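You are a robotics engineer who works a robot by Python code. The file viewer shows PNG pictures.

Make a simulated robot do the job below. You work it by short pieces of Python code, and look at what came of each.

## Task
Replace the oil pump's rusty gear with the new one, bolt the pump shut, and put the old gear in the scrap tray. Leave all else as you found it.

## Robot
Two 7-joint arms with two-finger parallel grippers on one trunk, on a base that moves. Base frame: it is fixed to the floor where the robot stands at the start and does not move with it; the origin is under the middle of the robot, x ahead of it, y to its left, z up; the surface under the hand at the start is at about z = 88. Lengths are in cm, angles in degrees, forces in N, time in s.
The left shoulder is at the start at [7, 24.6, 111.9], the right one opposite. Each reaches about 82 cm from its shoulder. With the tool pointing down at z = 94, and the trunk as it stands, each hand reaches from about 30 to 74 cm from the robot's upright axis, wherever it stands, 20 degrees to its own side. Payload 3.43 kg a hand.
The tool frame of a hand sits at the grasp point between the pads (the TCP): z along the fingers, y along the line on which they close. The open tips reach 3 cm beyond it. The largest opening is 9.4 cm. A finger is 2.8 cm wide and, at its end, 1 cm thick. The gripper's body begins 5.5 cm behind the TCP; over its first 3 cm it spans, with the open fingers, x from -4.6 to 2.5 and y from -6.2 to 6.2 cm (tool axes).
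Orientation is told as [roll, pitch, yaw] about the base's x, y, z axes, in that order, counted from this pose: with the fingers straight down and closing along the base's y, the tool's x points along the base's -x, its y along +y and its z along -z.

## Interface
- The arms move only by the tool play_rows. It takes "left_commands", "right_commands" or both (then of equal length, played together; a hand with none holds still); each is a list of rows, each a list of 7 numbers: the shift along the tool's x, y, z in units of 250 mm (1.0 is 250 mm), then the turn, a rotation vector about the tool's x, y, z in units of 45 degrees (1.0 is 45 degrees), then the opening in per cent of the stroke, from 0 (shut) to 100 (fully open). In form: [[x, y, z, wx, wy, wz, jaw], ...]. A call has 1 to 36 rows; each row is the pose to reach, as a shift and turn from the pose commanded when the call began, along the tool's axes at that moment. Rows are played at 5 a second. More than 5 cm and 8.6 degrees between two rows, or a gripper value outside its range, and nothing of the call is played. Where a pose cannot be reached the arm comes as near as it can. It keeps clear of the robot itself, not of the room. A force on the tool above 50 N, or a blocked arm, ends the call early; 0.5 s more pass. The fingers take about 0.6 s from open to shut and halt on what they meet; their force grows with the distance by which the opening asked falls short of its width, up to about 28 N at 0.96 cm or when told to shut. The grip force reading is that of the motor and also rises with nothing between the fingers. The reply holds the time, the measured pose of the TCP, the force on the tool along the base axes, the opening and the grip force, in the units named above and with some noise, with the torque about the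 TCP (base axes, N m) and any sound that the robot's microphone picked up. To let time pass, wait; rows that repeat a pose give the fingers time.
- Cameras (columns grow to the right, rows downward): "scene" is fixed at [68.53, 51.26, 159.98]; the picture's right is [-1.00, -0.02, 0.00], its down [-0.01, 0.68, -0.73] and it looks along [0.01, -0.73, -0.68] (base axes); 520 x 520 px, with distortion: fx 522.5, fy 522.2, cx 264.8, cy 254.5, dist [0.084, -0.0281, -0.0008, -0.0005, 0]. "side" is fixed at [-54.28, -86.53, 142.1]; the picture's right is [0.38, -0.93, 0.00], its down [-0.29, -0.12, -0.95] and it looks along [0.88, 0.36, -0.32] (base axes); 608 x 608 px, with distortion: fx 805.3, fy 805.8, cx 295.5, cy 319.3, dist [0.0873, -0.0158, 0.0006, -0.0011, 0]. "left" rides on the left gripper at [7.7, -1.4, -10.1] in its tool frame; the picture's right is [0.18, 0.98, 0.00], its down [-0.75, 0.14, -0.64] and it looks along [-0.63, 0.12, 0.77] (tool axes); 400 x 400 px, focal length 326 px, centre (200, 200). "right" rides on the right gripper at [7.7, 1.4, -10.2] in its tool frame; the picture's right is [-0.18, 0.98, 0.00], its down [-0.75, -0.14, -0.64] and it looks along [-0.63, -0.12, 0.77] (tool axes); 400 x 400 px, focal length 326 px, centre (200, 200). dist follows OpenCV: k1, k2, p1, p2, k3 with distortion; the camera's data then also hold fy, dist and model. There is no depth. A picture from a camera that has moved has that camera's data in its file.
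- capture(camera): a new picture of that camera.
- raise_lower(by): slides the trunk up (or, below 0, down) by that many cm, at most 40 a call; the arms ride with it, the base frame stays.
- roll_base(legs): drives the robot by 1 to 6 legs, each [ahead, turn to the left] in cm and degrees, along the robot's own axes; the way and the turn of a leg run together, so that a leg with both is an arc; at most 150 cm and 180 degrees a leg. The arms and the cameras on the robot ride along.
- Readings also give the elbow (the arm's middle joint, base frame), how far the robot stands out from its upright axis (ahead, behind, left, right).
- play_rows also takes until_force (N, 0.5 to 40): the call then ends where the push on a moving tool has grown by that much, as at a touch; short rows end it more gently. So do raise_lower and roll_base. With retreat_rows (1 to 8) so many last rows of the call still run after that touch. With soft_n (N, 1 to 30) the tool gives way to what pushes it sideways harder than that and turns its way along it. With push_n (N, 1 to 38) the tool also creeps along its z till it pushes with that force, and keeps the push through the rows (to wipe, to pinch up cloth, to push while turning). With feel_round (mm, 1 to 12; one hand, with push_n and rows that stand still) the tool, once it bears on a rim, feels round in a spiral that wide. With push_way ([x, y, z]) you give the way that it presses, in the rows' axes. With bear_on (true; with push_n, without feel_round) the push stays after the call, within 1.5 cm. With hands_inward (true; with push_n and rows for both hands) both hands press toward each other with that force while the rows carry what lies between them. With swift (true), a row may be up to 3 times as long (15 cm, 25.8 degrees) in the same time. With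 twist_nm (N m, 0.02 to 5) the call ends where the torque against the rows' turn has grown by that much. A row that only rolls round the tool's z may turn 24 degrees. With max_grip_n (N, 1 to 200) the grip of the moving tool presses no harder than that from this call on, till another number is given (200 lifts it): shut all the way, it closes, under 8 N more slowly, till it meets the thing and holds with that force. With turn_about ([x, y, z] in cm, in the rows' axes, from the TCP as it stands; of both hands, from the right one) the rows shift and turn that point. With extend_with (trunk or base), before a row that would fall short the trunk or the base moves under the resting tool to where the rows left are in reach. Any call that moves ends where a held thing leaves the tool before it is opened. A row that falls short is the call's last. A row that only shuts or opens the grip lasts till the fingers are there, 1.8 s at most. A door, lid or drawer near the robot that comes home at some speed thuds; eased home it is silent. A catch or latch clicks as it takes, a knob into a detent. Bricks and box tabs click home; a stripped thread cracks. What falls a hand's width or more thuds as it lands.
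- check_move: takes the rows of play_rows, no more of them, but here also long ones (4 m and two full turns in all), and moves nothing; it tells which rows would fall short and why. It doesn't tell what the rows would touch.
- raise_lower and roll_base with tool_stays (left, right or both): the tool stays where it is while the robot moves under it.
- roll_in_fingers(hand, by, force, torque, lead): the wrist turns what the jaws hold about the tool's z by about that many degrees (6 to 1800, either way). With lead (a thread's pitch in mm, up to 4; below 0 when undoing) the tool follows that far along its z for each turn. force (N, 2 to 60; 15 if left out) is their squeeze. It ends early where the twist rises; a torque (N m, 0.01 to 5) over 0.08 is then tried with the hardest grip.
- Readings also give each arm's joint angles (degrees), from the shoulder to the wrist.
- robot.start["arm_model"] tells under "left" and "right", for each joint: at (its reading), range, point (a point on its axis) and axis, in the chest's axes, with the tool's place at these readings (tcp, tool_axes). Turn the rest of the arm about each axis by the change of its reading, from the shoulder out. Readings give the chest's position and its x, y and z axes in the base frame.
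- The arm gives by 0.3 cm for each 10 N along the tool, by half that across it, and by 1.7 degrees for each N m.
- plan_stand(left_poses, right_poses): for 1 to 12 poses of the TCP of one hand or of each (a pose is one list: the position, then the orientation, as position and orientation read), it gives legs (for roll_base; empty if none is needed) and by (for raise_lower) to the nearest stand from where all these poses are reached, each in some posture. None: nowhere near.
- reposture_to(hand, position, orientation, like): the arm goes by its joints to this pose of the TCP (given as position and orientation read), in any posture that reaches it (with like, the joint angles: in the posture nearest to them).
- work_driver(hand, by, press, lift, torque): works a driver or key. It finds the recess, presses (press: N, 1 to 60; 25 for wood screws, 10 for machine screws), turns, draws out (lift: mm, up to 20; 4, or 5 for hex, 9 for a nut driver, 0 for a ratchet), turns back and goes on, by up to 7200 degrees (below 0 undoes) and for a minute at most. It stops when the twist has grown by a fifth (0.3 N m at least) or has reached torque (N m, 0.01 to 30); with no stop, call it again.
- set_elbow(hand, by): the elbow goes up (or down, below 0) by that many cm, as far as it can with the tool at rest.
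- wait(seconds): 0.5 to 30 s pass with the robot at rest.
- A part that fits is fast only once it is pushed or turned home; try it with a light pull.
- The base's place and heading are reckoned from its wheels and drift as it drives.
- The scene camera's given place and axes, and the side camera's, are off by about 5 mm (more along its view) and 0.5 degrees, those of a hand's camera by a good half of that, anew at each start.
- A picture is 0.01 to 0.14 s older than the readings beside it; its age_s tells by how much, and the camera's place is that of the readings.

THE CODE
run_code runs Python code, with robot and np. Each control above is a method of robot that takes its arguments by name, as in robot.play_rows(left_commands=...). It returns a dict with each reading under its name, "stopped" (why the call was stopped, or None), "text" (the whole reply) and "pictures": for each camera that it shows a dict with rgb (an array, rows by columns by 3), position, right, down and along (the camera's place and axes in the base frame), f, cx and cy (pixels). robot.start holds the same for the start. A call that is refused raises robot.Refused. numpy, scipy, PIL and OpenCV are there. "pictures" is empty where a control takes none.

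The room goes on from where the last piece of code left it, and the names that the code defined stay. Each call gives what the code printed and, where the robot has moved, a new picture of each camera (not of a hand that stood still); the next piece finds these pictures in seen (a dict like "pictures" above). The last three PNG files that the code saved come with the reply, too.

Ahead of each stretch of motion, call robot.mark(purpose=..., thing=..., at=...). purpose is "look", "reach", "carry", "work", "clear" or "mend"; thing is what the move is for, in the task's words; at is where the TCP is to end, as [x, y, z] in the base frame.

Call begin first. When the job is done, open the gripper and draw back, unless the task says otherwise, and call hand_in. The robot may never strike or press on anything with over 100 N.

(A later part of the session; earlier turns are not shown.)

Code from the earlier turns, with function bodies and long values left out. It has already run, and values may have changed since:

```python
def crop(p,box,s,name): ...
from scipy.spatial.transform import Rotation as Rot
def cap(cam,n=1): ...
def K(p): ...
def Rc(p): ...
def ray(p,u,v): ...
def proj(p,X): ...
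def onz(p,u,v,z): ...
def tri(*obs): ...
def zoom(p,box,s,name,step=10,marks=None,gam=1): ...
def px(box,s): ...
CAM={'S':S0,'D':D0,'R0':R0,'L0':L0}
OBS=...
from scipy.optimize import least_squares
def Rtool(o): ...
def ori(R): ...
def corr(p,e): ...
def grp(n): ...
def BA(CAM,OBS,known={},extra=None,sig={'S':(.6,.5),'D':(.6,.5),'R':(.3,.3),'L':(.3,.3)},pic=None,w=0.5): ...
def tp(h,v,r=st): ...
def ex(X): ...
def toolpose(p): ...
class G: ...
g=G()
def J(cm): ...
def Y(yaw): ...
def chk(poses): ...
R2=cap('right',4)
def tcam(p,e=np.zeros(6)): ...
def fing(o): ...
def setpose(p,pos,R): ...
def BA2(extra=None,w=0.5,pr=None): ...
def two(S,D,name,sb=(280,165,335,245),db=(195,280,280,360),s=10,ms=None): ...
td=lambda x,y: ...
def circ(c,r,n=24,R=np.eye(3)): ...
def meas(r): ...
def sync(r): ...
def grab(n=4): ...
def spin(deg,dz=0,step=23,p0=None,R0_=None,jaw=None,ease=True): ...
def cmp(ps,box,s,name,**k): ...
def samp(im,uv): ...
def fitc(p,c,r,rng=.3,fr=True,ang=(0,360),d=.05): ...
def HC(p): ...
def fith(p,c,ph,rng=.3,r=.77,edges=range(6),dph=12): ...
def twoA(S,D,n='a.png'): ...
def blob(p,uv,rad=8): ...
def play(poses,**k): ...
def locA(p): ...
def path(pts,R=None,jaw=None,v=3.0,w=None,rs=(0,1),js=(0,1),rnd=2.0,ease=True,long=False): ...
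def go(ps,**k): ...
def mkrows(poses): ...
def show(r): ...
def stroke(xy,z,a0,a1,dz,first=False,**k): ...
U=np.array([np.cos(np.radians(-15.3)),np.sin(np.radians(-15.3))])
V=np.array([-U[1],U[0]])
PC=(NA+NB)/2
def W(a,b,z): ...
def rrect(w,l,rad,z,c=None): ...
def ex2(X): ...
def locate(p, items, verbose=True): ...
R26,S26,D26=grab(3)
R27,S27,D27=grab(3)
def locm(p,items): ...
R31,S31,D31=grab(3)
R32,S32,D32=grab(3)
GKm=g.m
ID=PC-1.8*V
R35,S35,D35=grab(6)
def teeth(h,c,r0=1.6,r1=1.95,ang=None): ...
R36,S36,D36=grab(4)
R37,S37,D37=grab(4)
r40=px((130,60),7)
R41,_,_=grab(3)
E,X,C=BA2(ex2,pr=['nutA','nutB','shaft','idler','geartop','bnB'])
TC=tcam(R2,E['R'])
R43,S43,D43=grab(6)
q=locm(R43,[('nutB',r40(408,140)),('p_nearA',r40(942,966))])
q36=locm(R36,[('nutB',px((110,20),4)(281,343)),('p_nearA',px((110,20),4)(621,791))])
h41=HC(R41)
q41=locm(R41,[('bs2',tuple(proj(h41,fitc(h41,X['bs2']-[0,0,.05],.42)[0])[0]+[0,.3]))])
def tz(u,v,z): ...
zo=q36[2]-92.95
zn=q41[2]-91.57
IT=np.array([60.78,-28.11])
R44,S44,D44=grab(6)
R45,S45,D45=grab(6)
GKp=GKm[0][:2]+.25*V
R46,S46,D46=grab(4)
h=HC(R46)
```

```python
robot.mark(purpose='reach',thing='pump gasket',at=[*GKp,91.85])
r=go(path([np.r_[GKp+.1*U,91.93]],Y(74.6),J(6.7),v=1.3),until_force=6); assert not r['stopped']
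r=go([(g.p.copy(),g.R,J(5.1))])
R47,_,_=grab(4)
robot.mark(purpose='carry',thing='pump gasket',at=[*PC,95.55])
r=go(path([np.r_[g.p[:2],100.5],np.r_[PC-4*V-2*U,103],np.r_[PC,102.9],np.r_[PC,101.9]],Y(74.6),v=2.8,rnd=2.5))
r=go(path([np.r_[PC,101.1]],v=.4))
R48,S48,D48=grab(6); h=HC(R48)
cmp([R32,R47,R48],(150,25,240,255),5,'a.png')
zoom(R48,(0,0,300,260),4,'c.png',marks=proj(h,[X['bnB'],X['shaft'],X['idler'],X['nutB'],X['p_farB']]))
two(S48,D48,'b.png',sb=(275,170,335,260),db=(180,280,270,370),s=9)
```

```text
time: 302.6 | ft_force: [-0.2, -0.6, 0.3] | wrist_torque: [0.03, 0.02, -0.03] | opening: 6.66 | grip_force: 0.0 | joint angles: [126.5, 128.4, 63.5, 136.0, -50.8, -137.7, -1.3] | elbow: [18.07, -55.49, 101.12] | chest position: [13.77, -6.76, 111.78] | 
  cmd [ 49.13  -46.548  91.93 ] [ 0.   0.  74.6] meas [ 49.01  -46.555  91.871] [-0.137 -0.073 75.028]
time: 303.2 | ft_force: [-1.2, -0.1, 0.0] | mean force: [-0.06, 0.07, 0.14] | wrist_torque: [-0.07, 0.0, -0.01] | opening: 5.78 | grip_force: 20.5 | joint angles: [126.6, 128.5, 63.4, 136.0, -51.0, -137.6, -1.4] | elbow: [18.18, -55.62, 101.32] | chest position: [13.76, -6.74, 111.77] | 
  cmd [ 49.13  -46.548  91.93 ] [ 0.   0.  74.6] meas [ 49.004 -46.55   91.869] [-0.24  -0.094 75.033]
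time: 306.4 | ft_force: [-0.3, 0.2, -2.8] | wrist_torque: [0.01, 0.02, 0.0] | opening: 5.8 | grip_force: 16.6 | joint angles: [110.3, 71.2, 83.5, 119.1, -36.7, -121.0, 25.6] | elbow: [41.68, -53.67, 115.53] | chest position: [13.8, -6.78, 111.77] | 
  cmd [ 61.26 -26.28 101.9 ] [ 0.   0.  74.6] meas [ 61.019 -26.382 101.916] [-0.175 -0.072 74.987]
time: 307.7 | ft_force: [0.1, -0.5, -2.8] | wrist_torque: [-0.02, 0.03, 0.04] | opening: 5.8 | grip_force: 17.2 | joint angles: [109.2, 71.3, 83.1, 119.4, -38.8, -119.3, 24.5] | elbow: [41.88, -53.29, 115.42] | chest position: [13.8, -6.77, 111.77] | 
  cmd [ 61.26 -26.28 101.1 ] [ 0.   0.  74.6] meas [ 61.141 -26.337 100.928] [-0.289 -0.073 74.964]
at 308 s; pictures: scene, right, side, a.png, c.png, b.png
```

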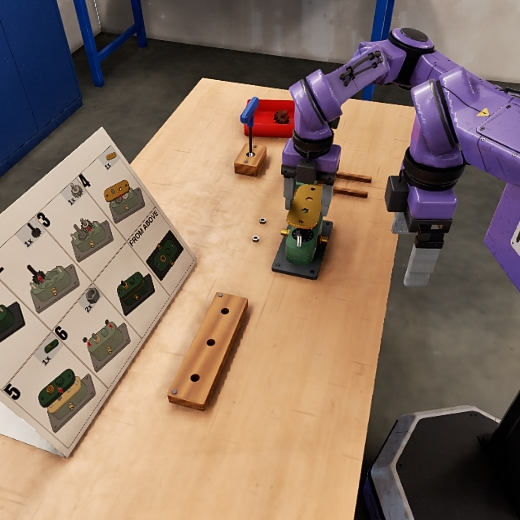

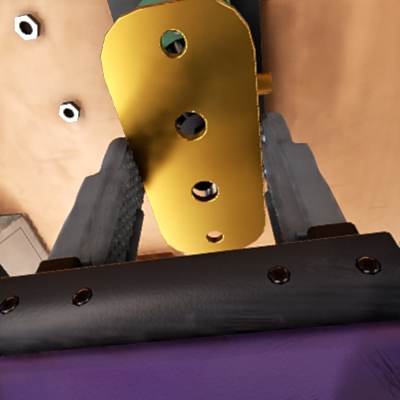

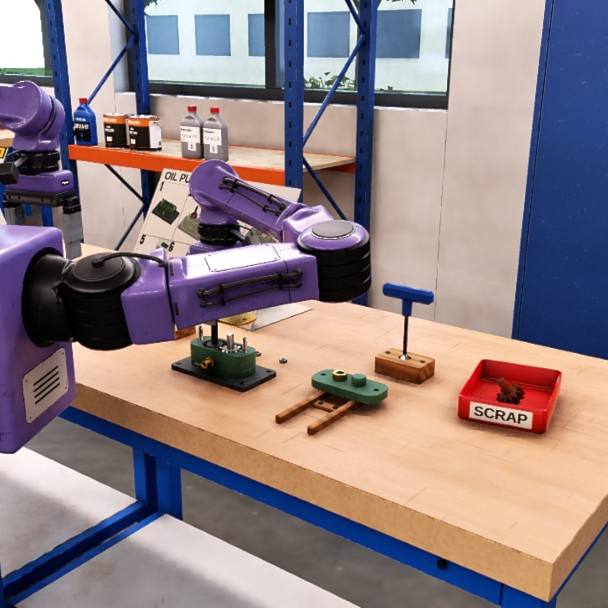

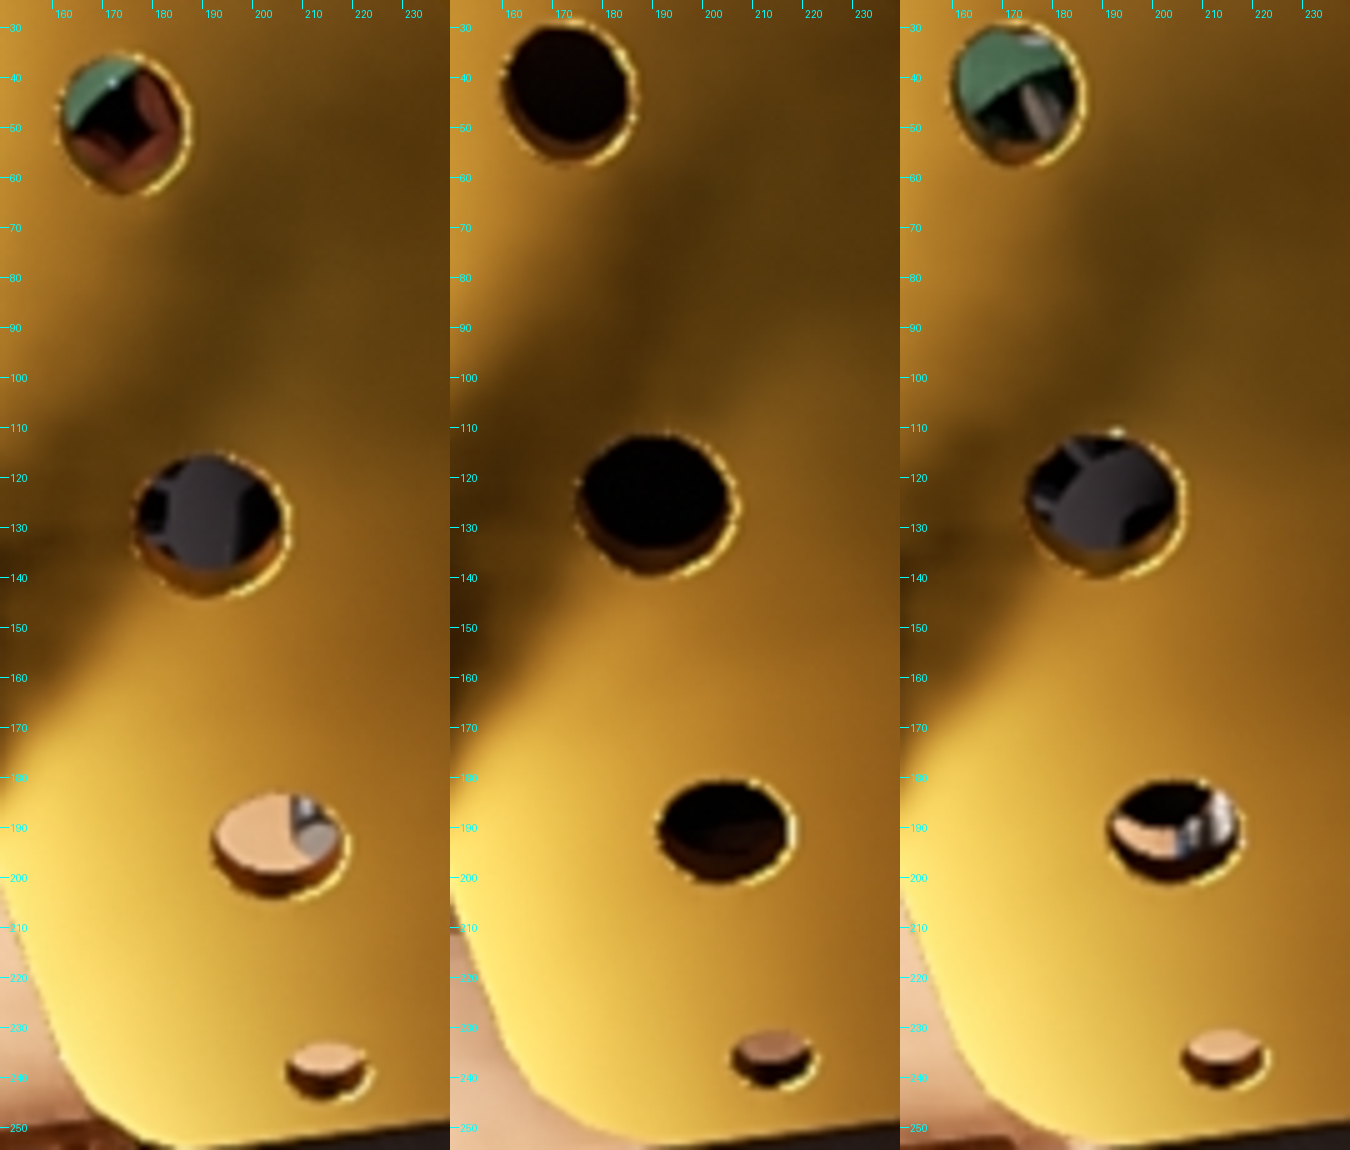

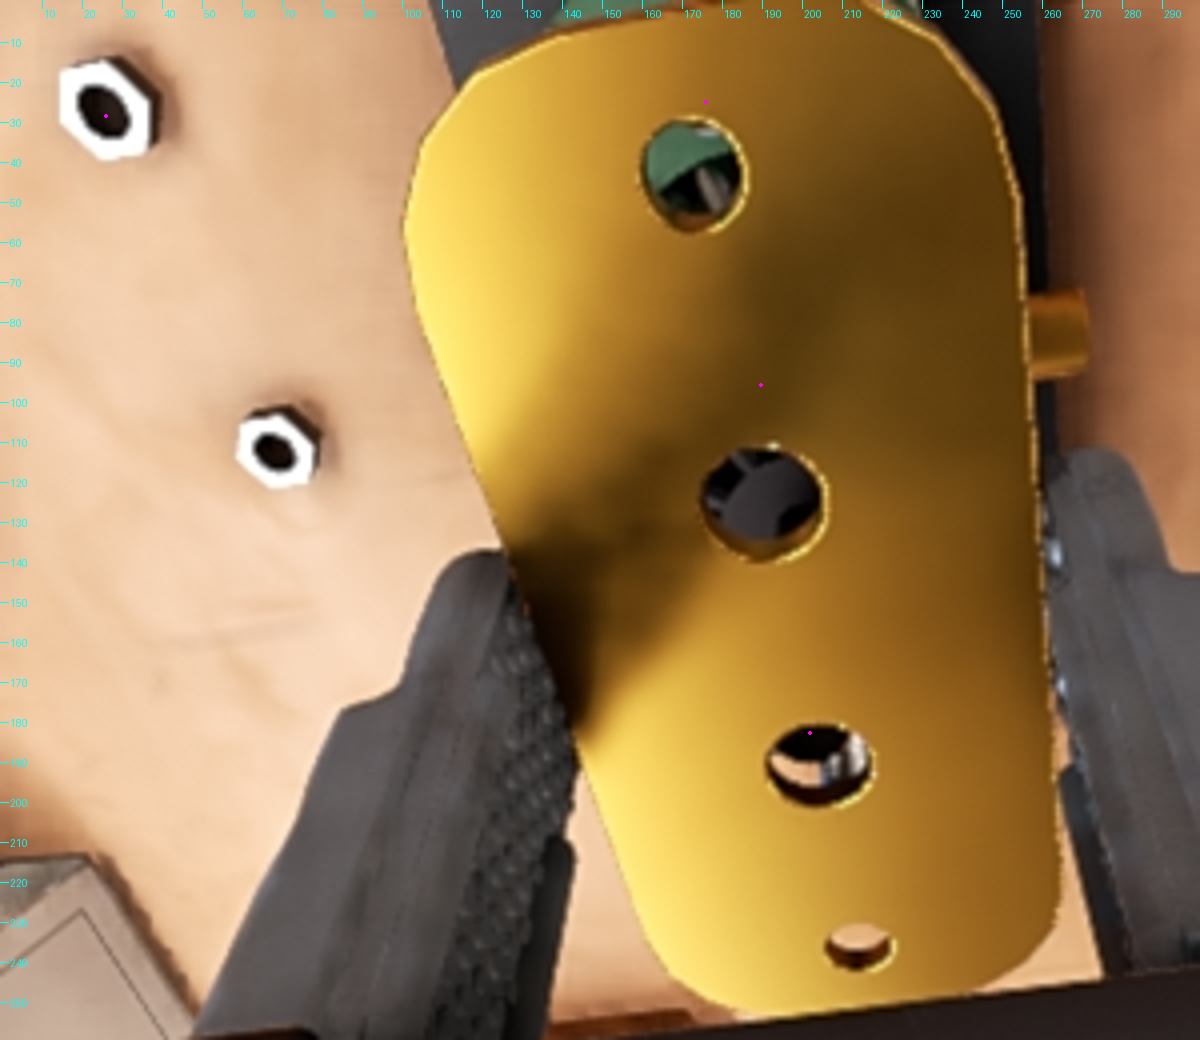

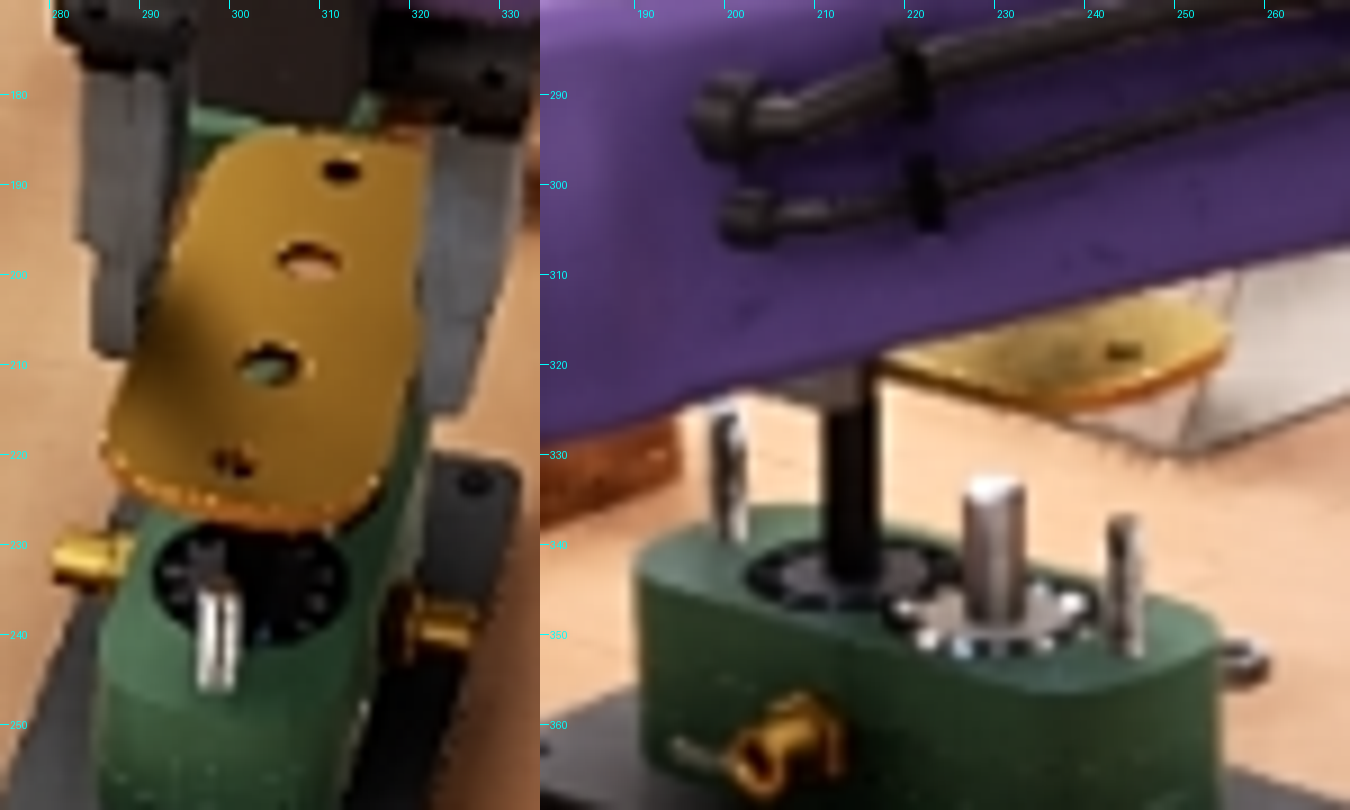

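```python
def nutuv(p,k):
    h=HC(p); c=X[k] if k in X else np.r_[71.07,-28.25,88.5]; return tuple(proj(h,fith(h,c,44.5,dph=6,rng=.35)[0])[0])
CAM['R43']=R43; OBS['nutB']['R43']=r40(408,140); OBS['p_nearA']['R43']=r40(942,966)
for n in ('R30','R35','R43'):
    for k in ('bnA','bnB'): OBS[k][n]=nutuv(CAM[n],k)
E,X,C=BA2(ex2,pr=['nutA','nutB','shaft','idler','bnA','bnB']); TC=tcam(R2,E['R'])
def inhand(uvs,pts):
    pts=np.array(pts,float)
    f=lambda x:np.r_[((proj(TC,x[:3]+Rot.from_rotvec(np.radians(x[3:])).apply(pts))-np.array(uvs))/.3).ravel(),x[3:]/np.array([.1,.5,.5])]
    s=least_squares(f,[0,0,2,0,0,0]); print('in hand',s.x,'res',s.fun[:-3]*.3); return s.x
gp=px((150,25),5); HP=[[5.1,0,0],[1.8,0,0],[-1.8,0,0],[-5.1,0,0]]
x0=inhand([gp(124,124),gp(211,526),gp(280,846),gp(328,1071)],HP)
x1=inhand([gp(1018-900,93),gp(1105-900,505),gp(1176-900,831),gp(1224-900,1059)],HP)
q32=locm(R32,[(k,nutuv(R32,k)) for k in ('bnA','bnB')]); q48=locm(R48,[(k,nutuv(R48,k)) for k in ('bnA','bnB')])
q31=locm(R31,[('bnA',nutuv(R31,'bnA')),('nutB',px((80,0),4)(367,278))])
print('seated',q31+R31['tR']@x0[:3],'lifted',q32+R32['tR']@x0[:3],'now',q48+R48['tR']@x1[:3],'pump',(X['nutA']+X['nutB'])/2)
print('hole',q48+R48['tR']@(x1[:3]+[-1.8,0,0]),X['shaft'])
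```

```text
nutA [ 62.639 -21.364  95.435] sd [0.028 0.031 0.087] {'S': 0.1, 'D': 0.5, 'R12': 0.1, 'R24': 0.2, 'R30': 0.6, 'R35': 0.1}
nutB [ 59.939 -31.215  95.398] sd [0.025 0.029 0.091] {'S': 0.2, 'D': 0.3, 'R1': 0.3, 'R24': 0.3, 'R30': 0.3, 'R35': 0.1, 'R43': 0.2}
shaft [ 61.773 -24.572  97.974] sd [0.037 0.06  0.104] {'S': 0.3, 'D': 0.3, 'R24': 0.5, 'R30': 0.6, 'R35': 0.1}
bnB [ 69.736 -34.012  88.476] sd [0.064 0.042 0.124] {'R24': 0.1, 'S': 0.1, 'D': 0.0, 'R30': 0.2, 'R35': 0.1, 'R43': 0.0}
bnA [ 71.089 -28.257  88.475] sd [0.072 0.048 0.126] {'R24': 0.1, 'R30': 0.2, 'R35': 0.2, 'R43': 0.2}
idler [ 60.807 -28.083  95.431] sd [0.039 0.055 0.133] {'R30': 0.3, 'D': 0.2, 'R35': 0.3}
R [ 0.015 -0.103 -0.546  0.042 -0.222  0.123] [0.033 0.048 0.085 0.124 0.102 0.098] m [-0.317  0.015  0.373 -0.041  0.016  0.079]
R35 [-0.016 -0.011 -0.02  -0.002 -0.021  0.004]
R39 [-0.042 -0.048 -0.035  0.001  0.004  0.009]
R40 [-0.033 -0.009  0.003 -0.003  0.009 -0.008]
R43 [-0.008  0.061  0.01   0.021 -0.02  -0.014]
in hand [-0.191  0.016  2.16  -0.    -0.023  0.088] res [ 0.028  0.009 -0.052 -0.054 -0.02   0.102  0.047 -0.058]
in hand [ 0.032  0.013  2.126 -0.     0.072  0.199] res [-0.063  0.047  0.124 -0.111 -0.095  0.065  0.042  0.   ]
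locate [ 61.355 -26.415 101.673] d [0.033 0.011 0.009] res [ 0.048  0.066 -0.059 -0.024]
locate [ 61.146 -26.305 100.932] d [0.005 0.032 0.004] res [ 0.126 -0.006 -0.101  0.03 ]
locate [ 61.25  -26.53   95.526] d [0.044 0.064 0.006] res [-0.028 -0.033  0.01   0.044]
seated [ 61.283 -26.347  93.365] lifted [ 61.386 -26.232  99.512] now [ 61.136 -26.333  98.806] pump [ 61.289 -26.289  95.416]
hole [ 61.603 -24.595  98.808] [ 61.773 -24.572  97.974]
at 308 s; pictures: none, as the robot has not moved
```

```python
PC=(X['nutA']+X['nutB'])[:2]/2; GT=PC+[.005,.02]
g.p=np.array([61.15,-26.305,101.0]); g.R=Rtool([-.24,-.07,74.97])
robot.mark(purpose='carry',thing='pump gasket',at=[*GT,95.5])
r=go([(np.r_[GT,z],Y(74.85),g.jaw) for z in (100.85,100.6,100.3,100,99.5,99,98.5,98.15,97.85,97.55,97.1,96.6,96.1,95.75,95.5,95.3,95.1)],until_force=6,soft_n=2)
R49,S49,D49=grab(4)
zoom(R49,(80,0,330,270),4,'a.png')
two(S49,D49,'b.png',sb=(275,170,335,260),db=(180,280,270,370),s=9)
```

```text
time: 311.8 | ft_force: [-1.5, 0.5, -2.3] | wrist_torque: [0.02, -0.02, -0.03] | opening: 5.82 | grip_force: 17.1 | joint angles: [103.7, 72.2, 79.8, 120.7, -49.6, -109.9, 19.8] | elbow: [41.34, -53.55, 114.03] | chest position: [13.8, -6.76, 111.76] | stopped in row 17 (right hand): the force on the tool changed by as much as was asked; the commanded pose now lies on the row's line, as far along as the tool got | 
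  cmd [ 61.294 -26.269  95.424] [ 0.    0.   74.85] meas [ 61.352 -26.355  95.424] [-0.137  0.017 74.678]
at 312 s; pictures: scene, right, side, a.png, b.png
```

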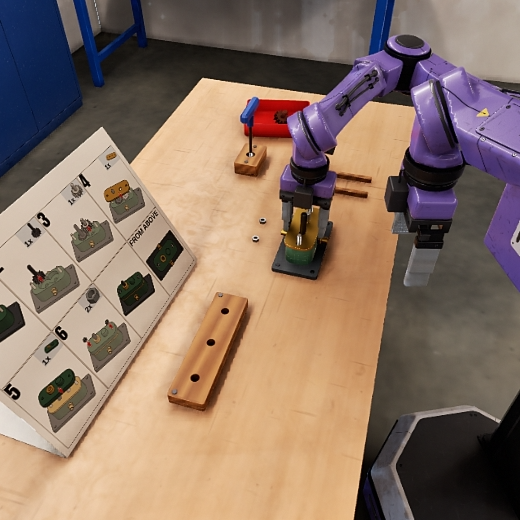

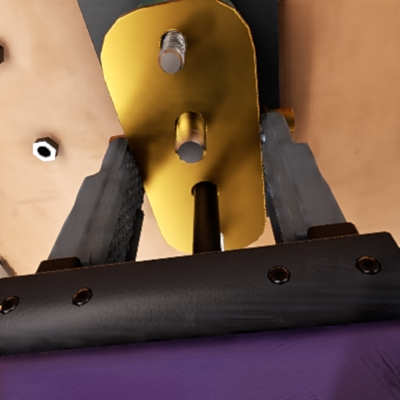

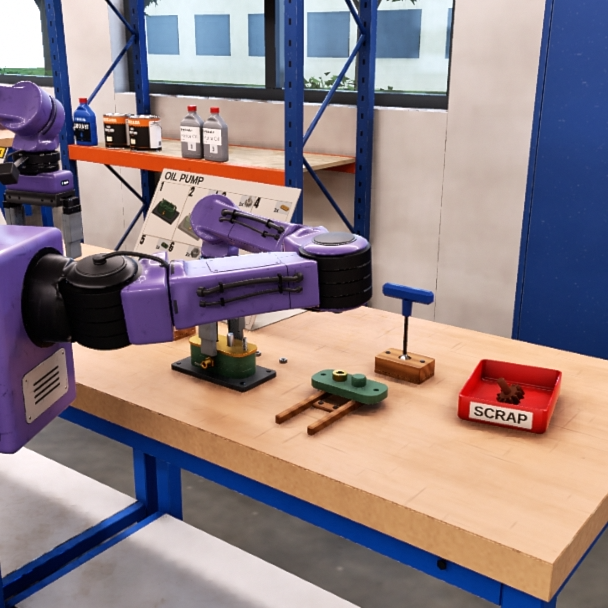

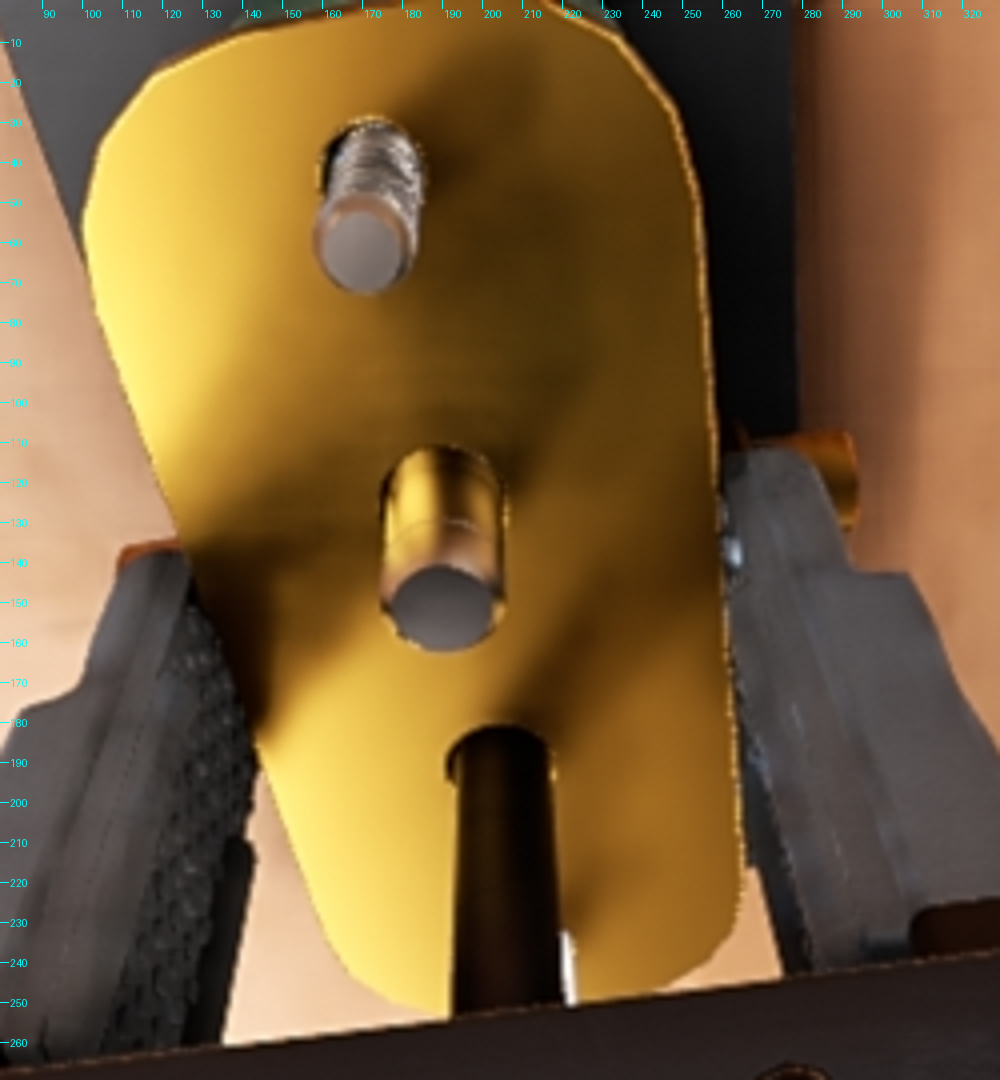

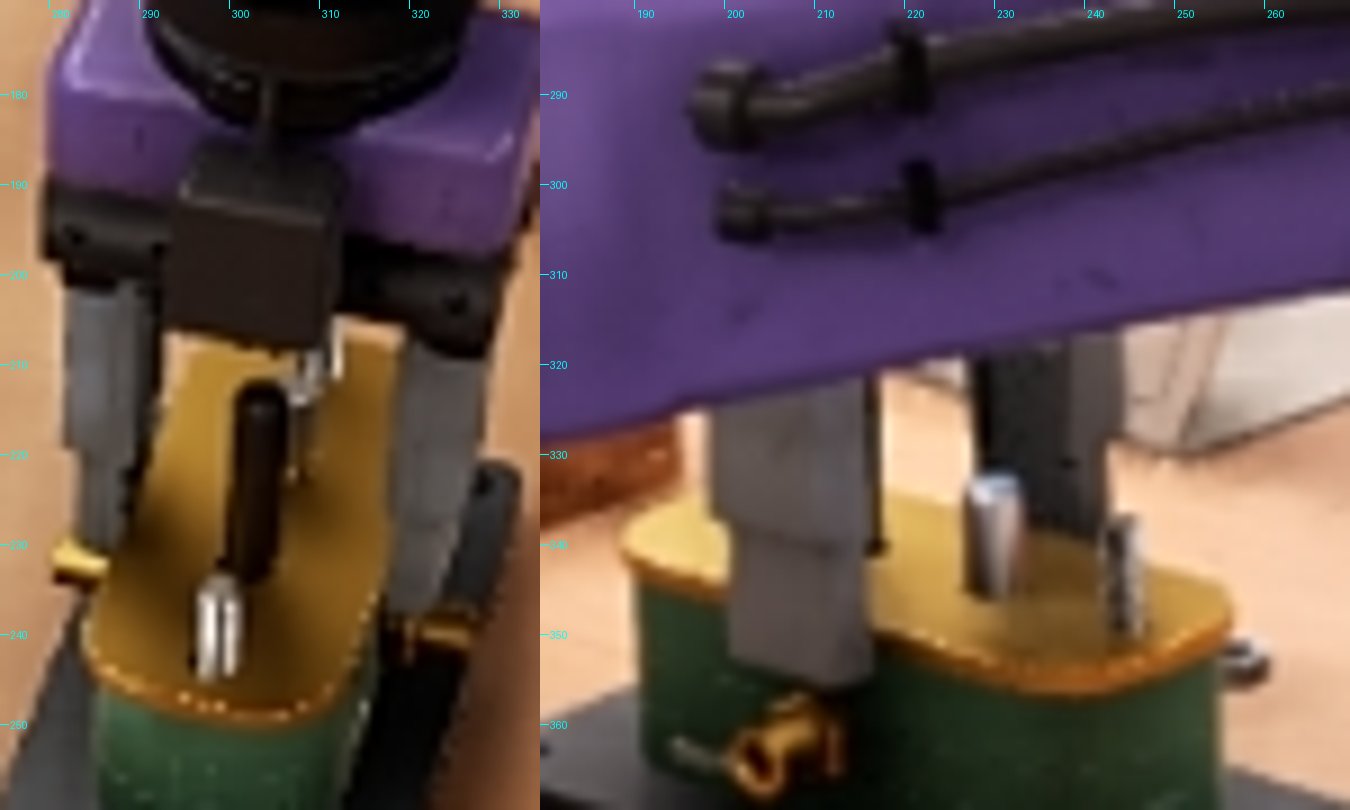

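```python
g.p=np.array([61.33,-26.32,95.47]); g.R=Rtool([-.1,0,74.72])
robot.mark(purpose='clear',thing='pump gasket',at=[*PC,102])
r=go([(g.p.copy(),g.R,J(6.9))])
CVp=np.array([59.6,-49.72])
robot.mark(purpose='reach',thing='pump cover',at=[*CVp,92.4])
r=go(path([np.r_[g.p[:2],103],np.r_[CVp,100.5],np.r_[CVp,95.3]],Y(74.7),J(7),v=3,rnd=2))
R50,S50,D50=grab(4); h=HC(R50)
b=fitc(h,np.r_[CVp-1.8*V,92.0],1.03); print(b,b[0][:2]+1.8*V)
zoom(R50,(80,0,330,250),4,'b.png',marks=proj(h,list(rrect(2.9,6.3,1.8,90.7,CVp))))
cmp([D27,D50],(185,310,265,365),9,'c.png')
```

```text
time: 312.5 | ft_force: [0.1, 0.4, -0.1] | mean force: [-0.19, 0.24, -0.65] | wrist_torque: [0.01, -0.01, -0.03] | opening: 6.88 | grip_force: 0.0 | joint angles: [103.6, 72.2, 79.8, 120.6, -49.7, -109.8, 19.7] | elbow: [41.34, -53.55, 114.03] | chest position: [13.78, -6.75, 111.78] | 
  cmd [ 61.33 -26.32  95.47] [-0.1   0.   74.72] meas [ 61.372 -26.374  95.404] [-0.13   0.013 74.675]
time: 315.9 | ft_force: [-0.3, 1.0, -0.2] | wrist_torque: [0.01, 0.02, -0.02] | opening: 6.88 | grip_force: 0.0 | joint angles: [113.0, 103.3, 74.6, 112.3, -50.1, -122.0, -12.4] | elbow: [27.43, -58.15, 109.39] | chest position: [13.76, -6.76, 111.74] | 
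  cmd [ 59.6  -49.72  95.3 ] [ 0.   0.  74.7] meas [ 59.595 -49.648  95.347] [-0.104  0.025 74.705]
(array([ 59.169, -51.517,  92.   ]), np.float64(1.0506296229781051), np.float64(6.3828543333618315)) [ 59.644 -49.781]
at 316 s; pictures: scene, right, side, b.png, c.png
```

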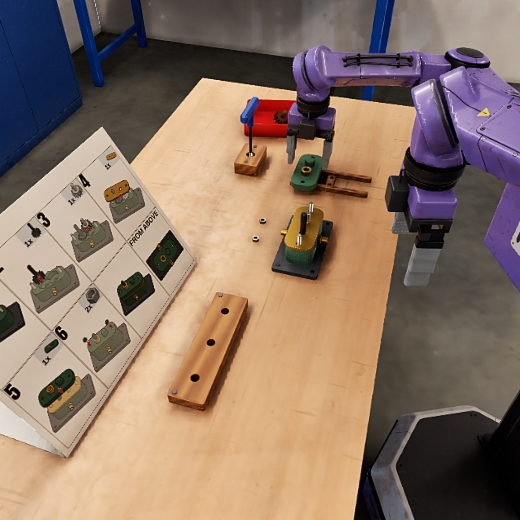

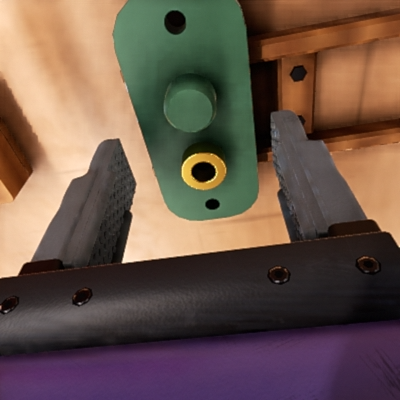

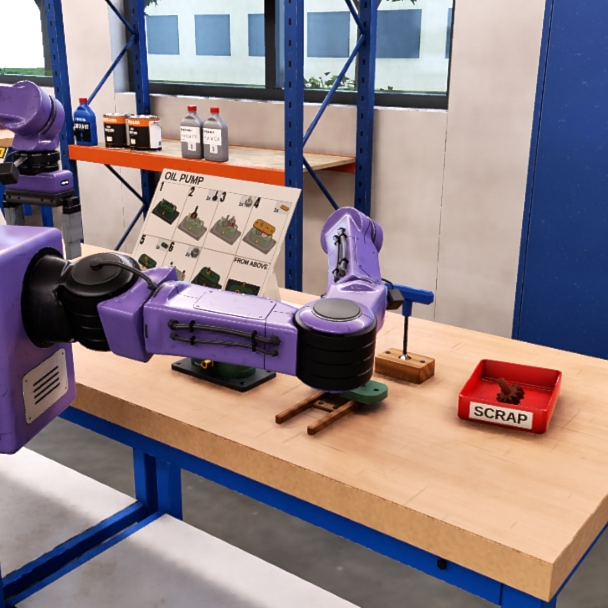

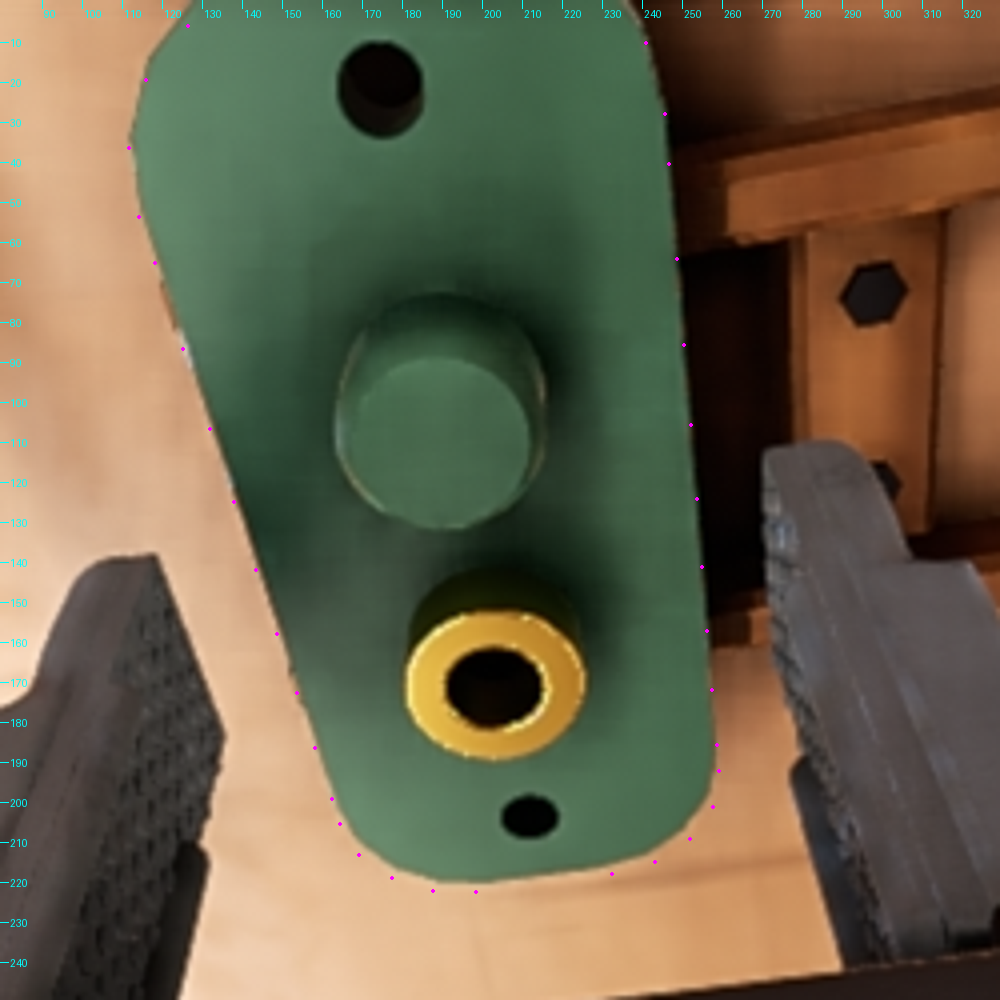

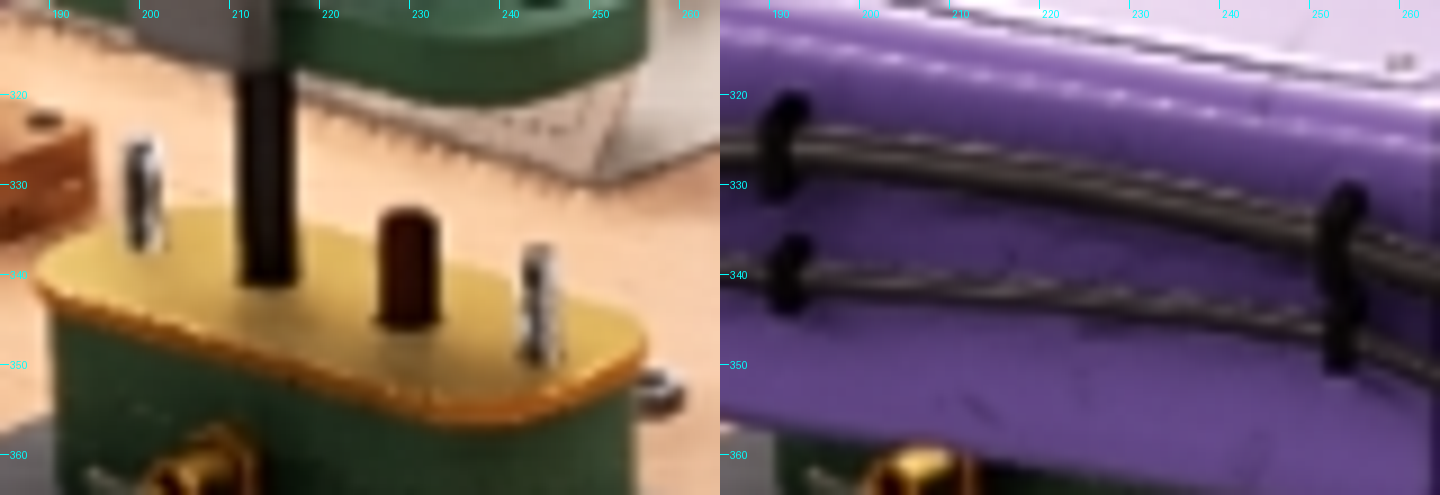

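```python
robot.mark(purpose='reach',thing='pump cover',at=[*CVp,92.4])
r=go(path([np.r_[CVp+[.02,-.08],92.45]],Y(74.7),J(6.7),v=1.3),until_force=6); assert not r['stopped']
r=go([(g.p.copy(),g.R,0)])
robot.mark(purpose='carry',thing='pump cover',at=[*PC,96.6])
r=go(path([np.r_[g.p[:2],101.5],np.r_[PC-4*V,103.8],np.r_[PC,103.8],np.r_[PC,102.8]],Y(74.7),v=2.6,rnd=2.5))
r=go(path([np.r_[PC,102.0]],v=.4))
R51,S51,D51=grab(6); h=HC(R51)
cmp([R27,R51],(150,20,240,255),5,'a.png')
q27=locm(R27,[(k,nutuv(R27,k)) for k in ('bnA','bnB')]); q51=locm(R51,[(k,nutuv(R51,k)) for k in ('bnA','bnB')])
def tfit(p,c,r_,**k):
    t=dict(TC); t['rgb']=p['rgb']; return fitc(t,c,r_,**k)
for p,q in ((R27,q27),(R51,q51)):
    cs=[tfit(p,[5.1,0,1.75],.47),tfit(p,[1.8,0,.4],1.03),tfit(p,[-1.8,0,.85],1.17),tfit(p,[-5.1,0,1.75],.47)]
    print([(c[0][:2],round(c[1],2)) for c in cs])
    x=inhand([proj(TC,c[0])[0] for c in cs],[[5.1,0,0],[1.8,0,-1.35],[-1.8,0,-.9],[-5.1,0,0]])
    print('centre',q+p['tR']@x[:3],'hole',q+p['tR']@(x[:3]+Rot.from_rotvec(np.radians(x[3:])).apply([-1.8,0,1.4])),X['shaft'],PC)
two(S51,D51,'b.png',sb=(275,170,335,260),db=(180,280,270,370),s=9)
```

```text
time: 317.6 | ft_force: [-0.1, 0.4, 0.1] | wrist_torque: [0.02, 0.05, -0.01] | opening: 6.88 | grip_force: 0.0 | joint angles: [112.5, 103.8, 70.4, 111.9, -55.8, -115.2, -16.7] | elbow: [27.08, -58.56, 109.23] | chest position: [13.77, -6.76, 111.74] | 
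  cmd [ 59.62 -49.8   92.45] [ 0.   0.  74.7] meas [ 59.813 -49.813  92.438] [-0.125  0.067 74.736]
time: 318.7 | ft_force: [-0.6, -0.4, -0.3] | mean force: [-0.25, 0.14, 0.25] | wrist_torque: [0.12, 0.16, 0.02] | opening: 5.79 | grip_force: 28.1 | joint angles: [112.5, 103.8, 70.4, 112.0, -55.9, -115.1, -16.8] | elbow: [27.24, -58.4, 109.15] | chest position: [13.79, -6.78, 111.74] | 
  cmd [ 59.62 -49.8   92.45] [ 0.   0.  74.7] meas [ 59.816 -49.822  92.42 ] [-0.195  0.027 74.762]
time: 322.2 | ft_force: [0.3, 0.4, -6.3] | wrist_torque: [0.0, 0.02, 0.04] | opening: 5.79 | grip_force: 28.2 | joint angles: [113.0, 70.0, 81.9, 117.7, -34.8, -121.8, 26.1] | elbow: [41.94, -52.8, 116.23] | chest position: [13.84, -6.72, 111.72] | 
  cmd [ 61.289 -26.289 102.8  ] [ 0.   0.  74.7] meas [ 61.358 -26.199 102.898] [-0.115 -0.012 74.722]
time: 323.9 | ft_force: [-0.1, -0.7, -7.1] | wrist_torque: [0.02, 0.01, 0.0] | opening: 5.79 | grip_force: 27.5 | joint angles: [112.2, 70.4, 81.6, 118.2, -36.4, -120.5, 25.4] | elbow: [41.65, -53.01, 116.37] | chest position: [13.84, -6.71, 111.72] | 
  cmd [ 61.289 -26.289 102.   ] [ 0.   0.  74.7] meas [ 61.323 -26.2   102.082] [-0.132 -0.02  74.777]
locate [ 61.335 -26.311 102.198] d [0.002 0.015 0.002] res [-0.025  0.04   0.025 -0.022]
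locate [ 61.375 -26.228 102.088] d [ 0.053 -0.028  0.007] res [-0.016  0.025 -0.03  -0.008]
[(array([ 5.272, -0.002]), np.float64(0.45)), (array([ 1.87 , -0.008]), np.float64(1.02)), (array([-1.824, -0.033]), np.float64(1.21)), (array([-4.881, -0.008]), np.float64(0.44))]
in hand [ 0.268  0.022  1.488 -0.003  1.551  0.288] res [-0.024 -0.009 -0.022  0.424  0.049 -1.369  0.012  1.028]
centre [ 61.241 -26.565 100.71 ] hole [ 61.708 -24.868  99.26 ] [ 61.773 -24.572  97.974] [ 61.289 -26.289]
[(array([ 5.129, -0.023]), np.float64(0.46)), (array([ 1.705, -0.038]), np.float64(1.03)), (array([-2.027, -0.045]), np.float64(1.22)), (array([-5.084, -0.012]), np.float64(0.45))]
in hand [ 0.149  0.016  1.409 -0.016  1.52   0.19 ] res [-0.143 -0.013  0.216  0.474 -0.038 -1.498 -0.039  1.116]
centre [ 61.324 -26.369 100.68 ] hole [ 61.796 -24.67   99.233] [ 61.773 -24.572  97.974] [ 61.289 -26.289]
at 324 s; pictures: scene, right, side, a.png, b.png
```

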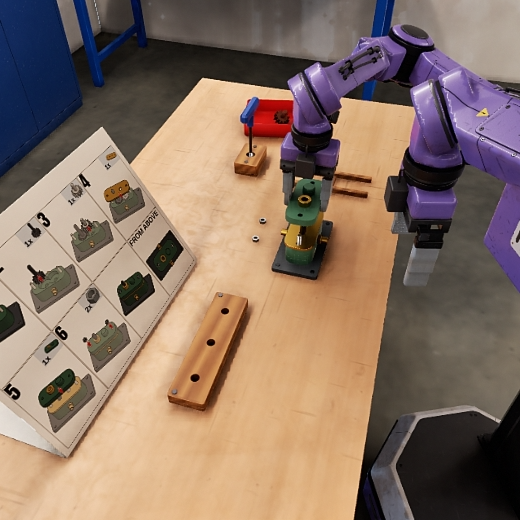

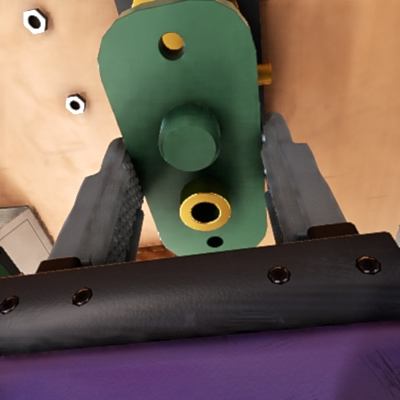

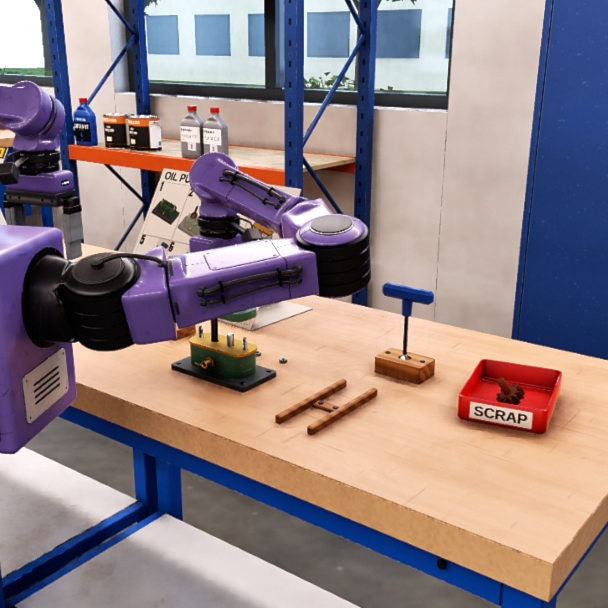

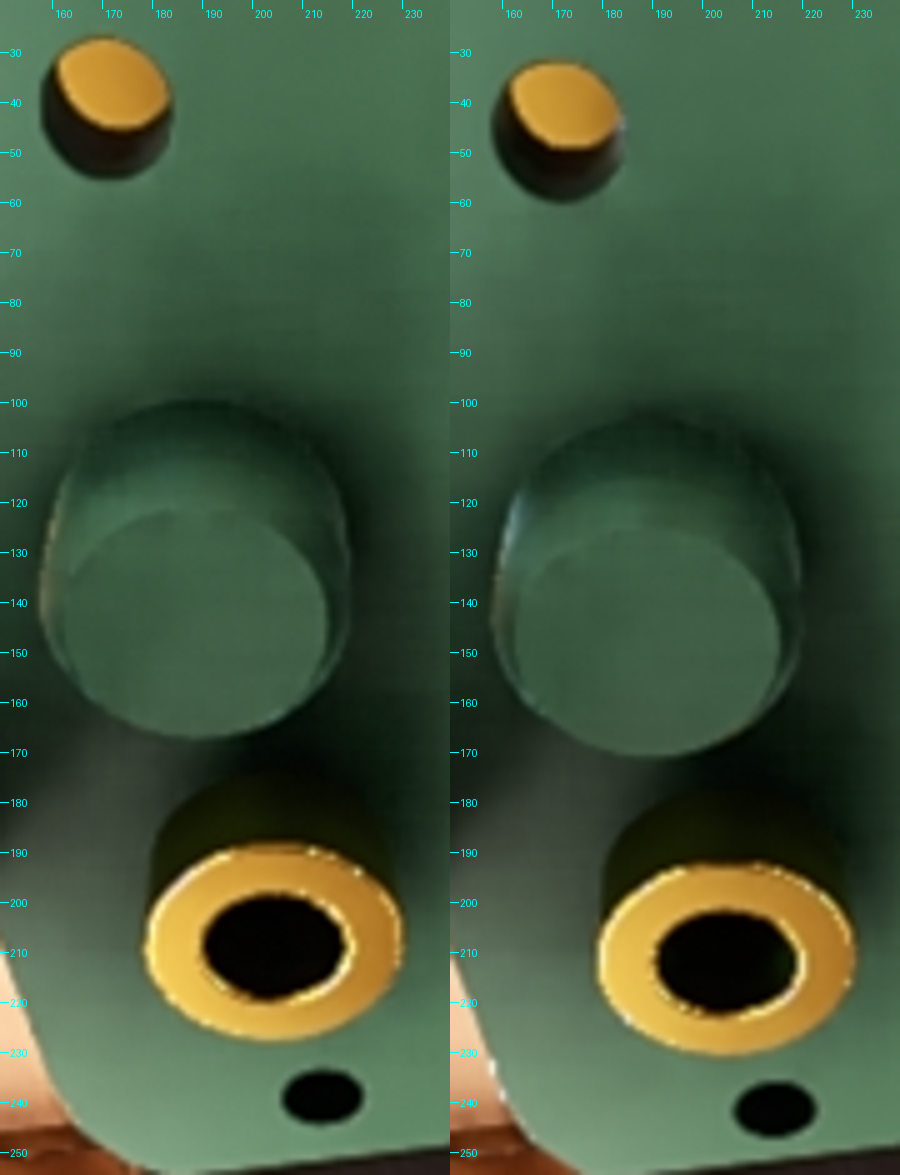

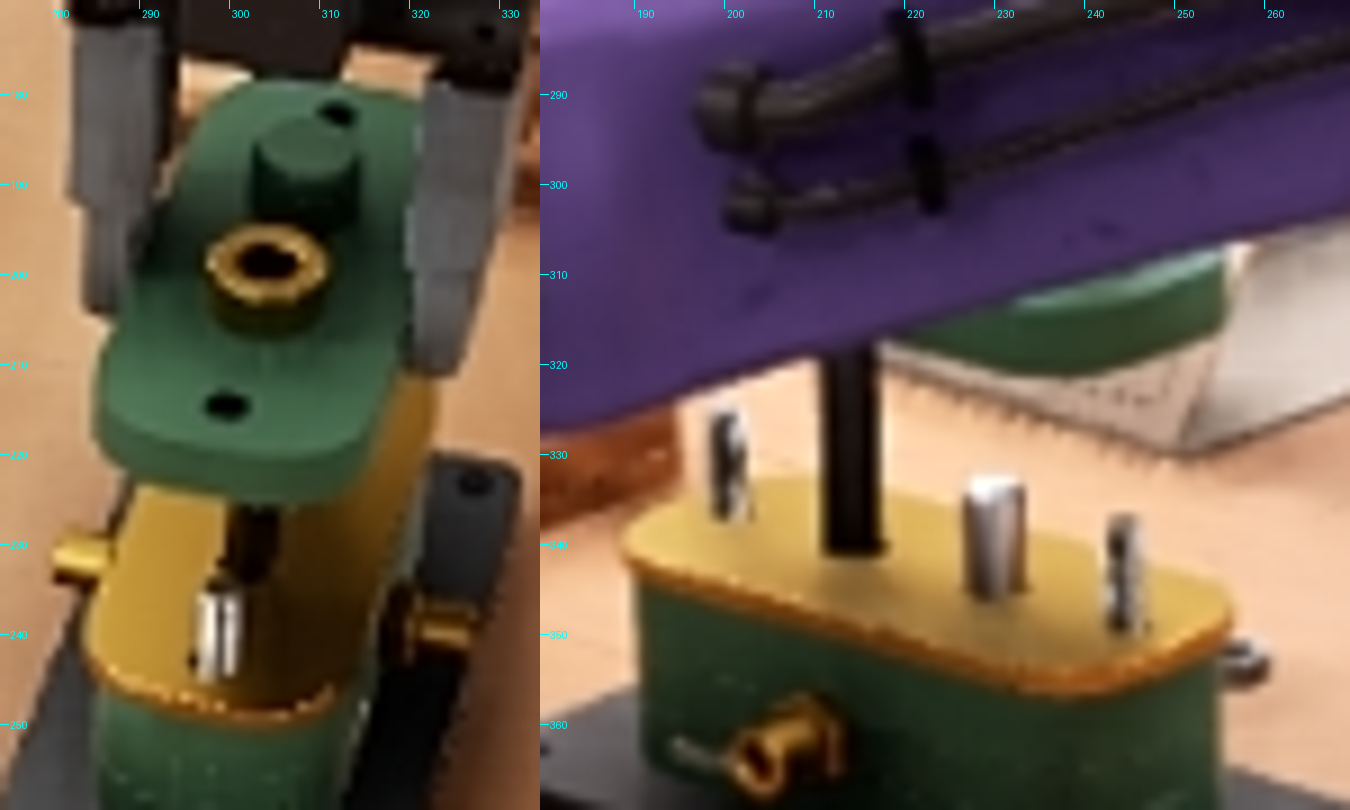

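```python
CT=np.array([61.285,-26.275]); g.p=np.array([61.37,-26.228,102.25]); g.R=Rtool([-.12,0,74.75])
robot.mark(purpose='carry',thing='pump cover',at=[*CT,96.6])
r=go([(np.r_[CT,z],Y(74.75),0) for z in (101.9,101.5,101.2,100.9,100.5,100,99.5,99,98.7,98.4,98.1,97.6,97.1,96.8,96.55,96.3,96.1,95.9)],until_force=12,soft_n=3)
R52,S52,D52=grab(4)
cmp([R26,R52],(80,0,330,270),3,'a.png')
two(S52,D52,'b.png',sb=(275,170,335,260),db=(180,280,270,370),s=9)
```

```text
time: 328.0 | ft_force: [-0.1, 0.7, -4.1] | wrist_torque: [0.0, -0.04, -0.02] | opening: 5.79 | grip_force: 28.0 | joint angles: [106.7, 72.1, 78.4, 120.9, -47.7, -110.9, 20.5] | elbow: [41.26, -53.31, 114.36] | chest position: [13.82, -6.69, 111.7] | stopped in row 18 (right hand): the force on the tool changed by as much as was asked; the commanded pose now lies on the row's line, as far along as the tool got | 
  cmd [ 61.285 -26.275  96.453] [ 0.    0.   74.75] meas [ 61.307 -26.342  96.453] [-0.387 -0.016 74.716]
at 328 s; pictures: scene, right, side, a.png, b.png
```

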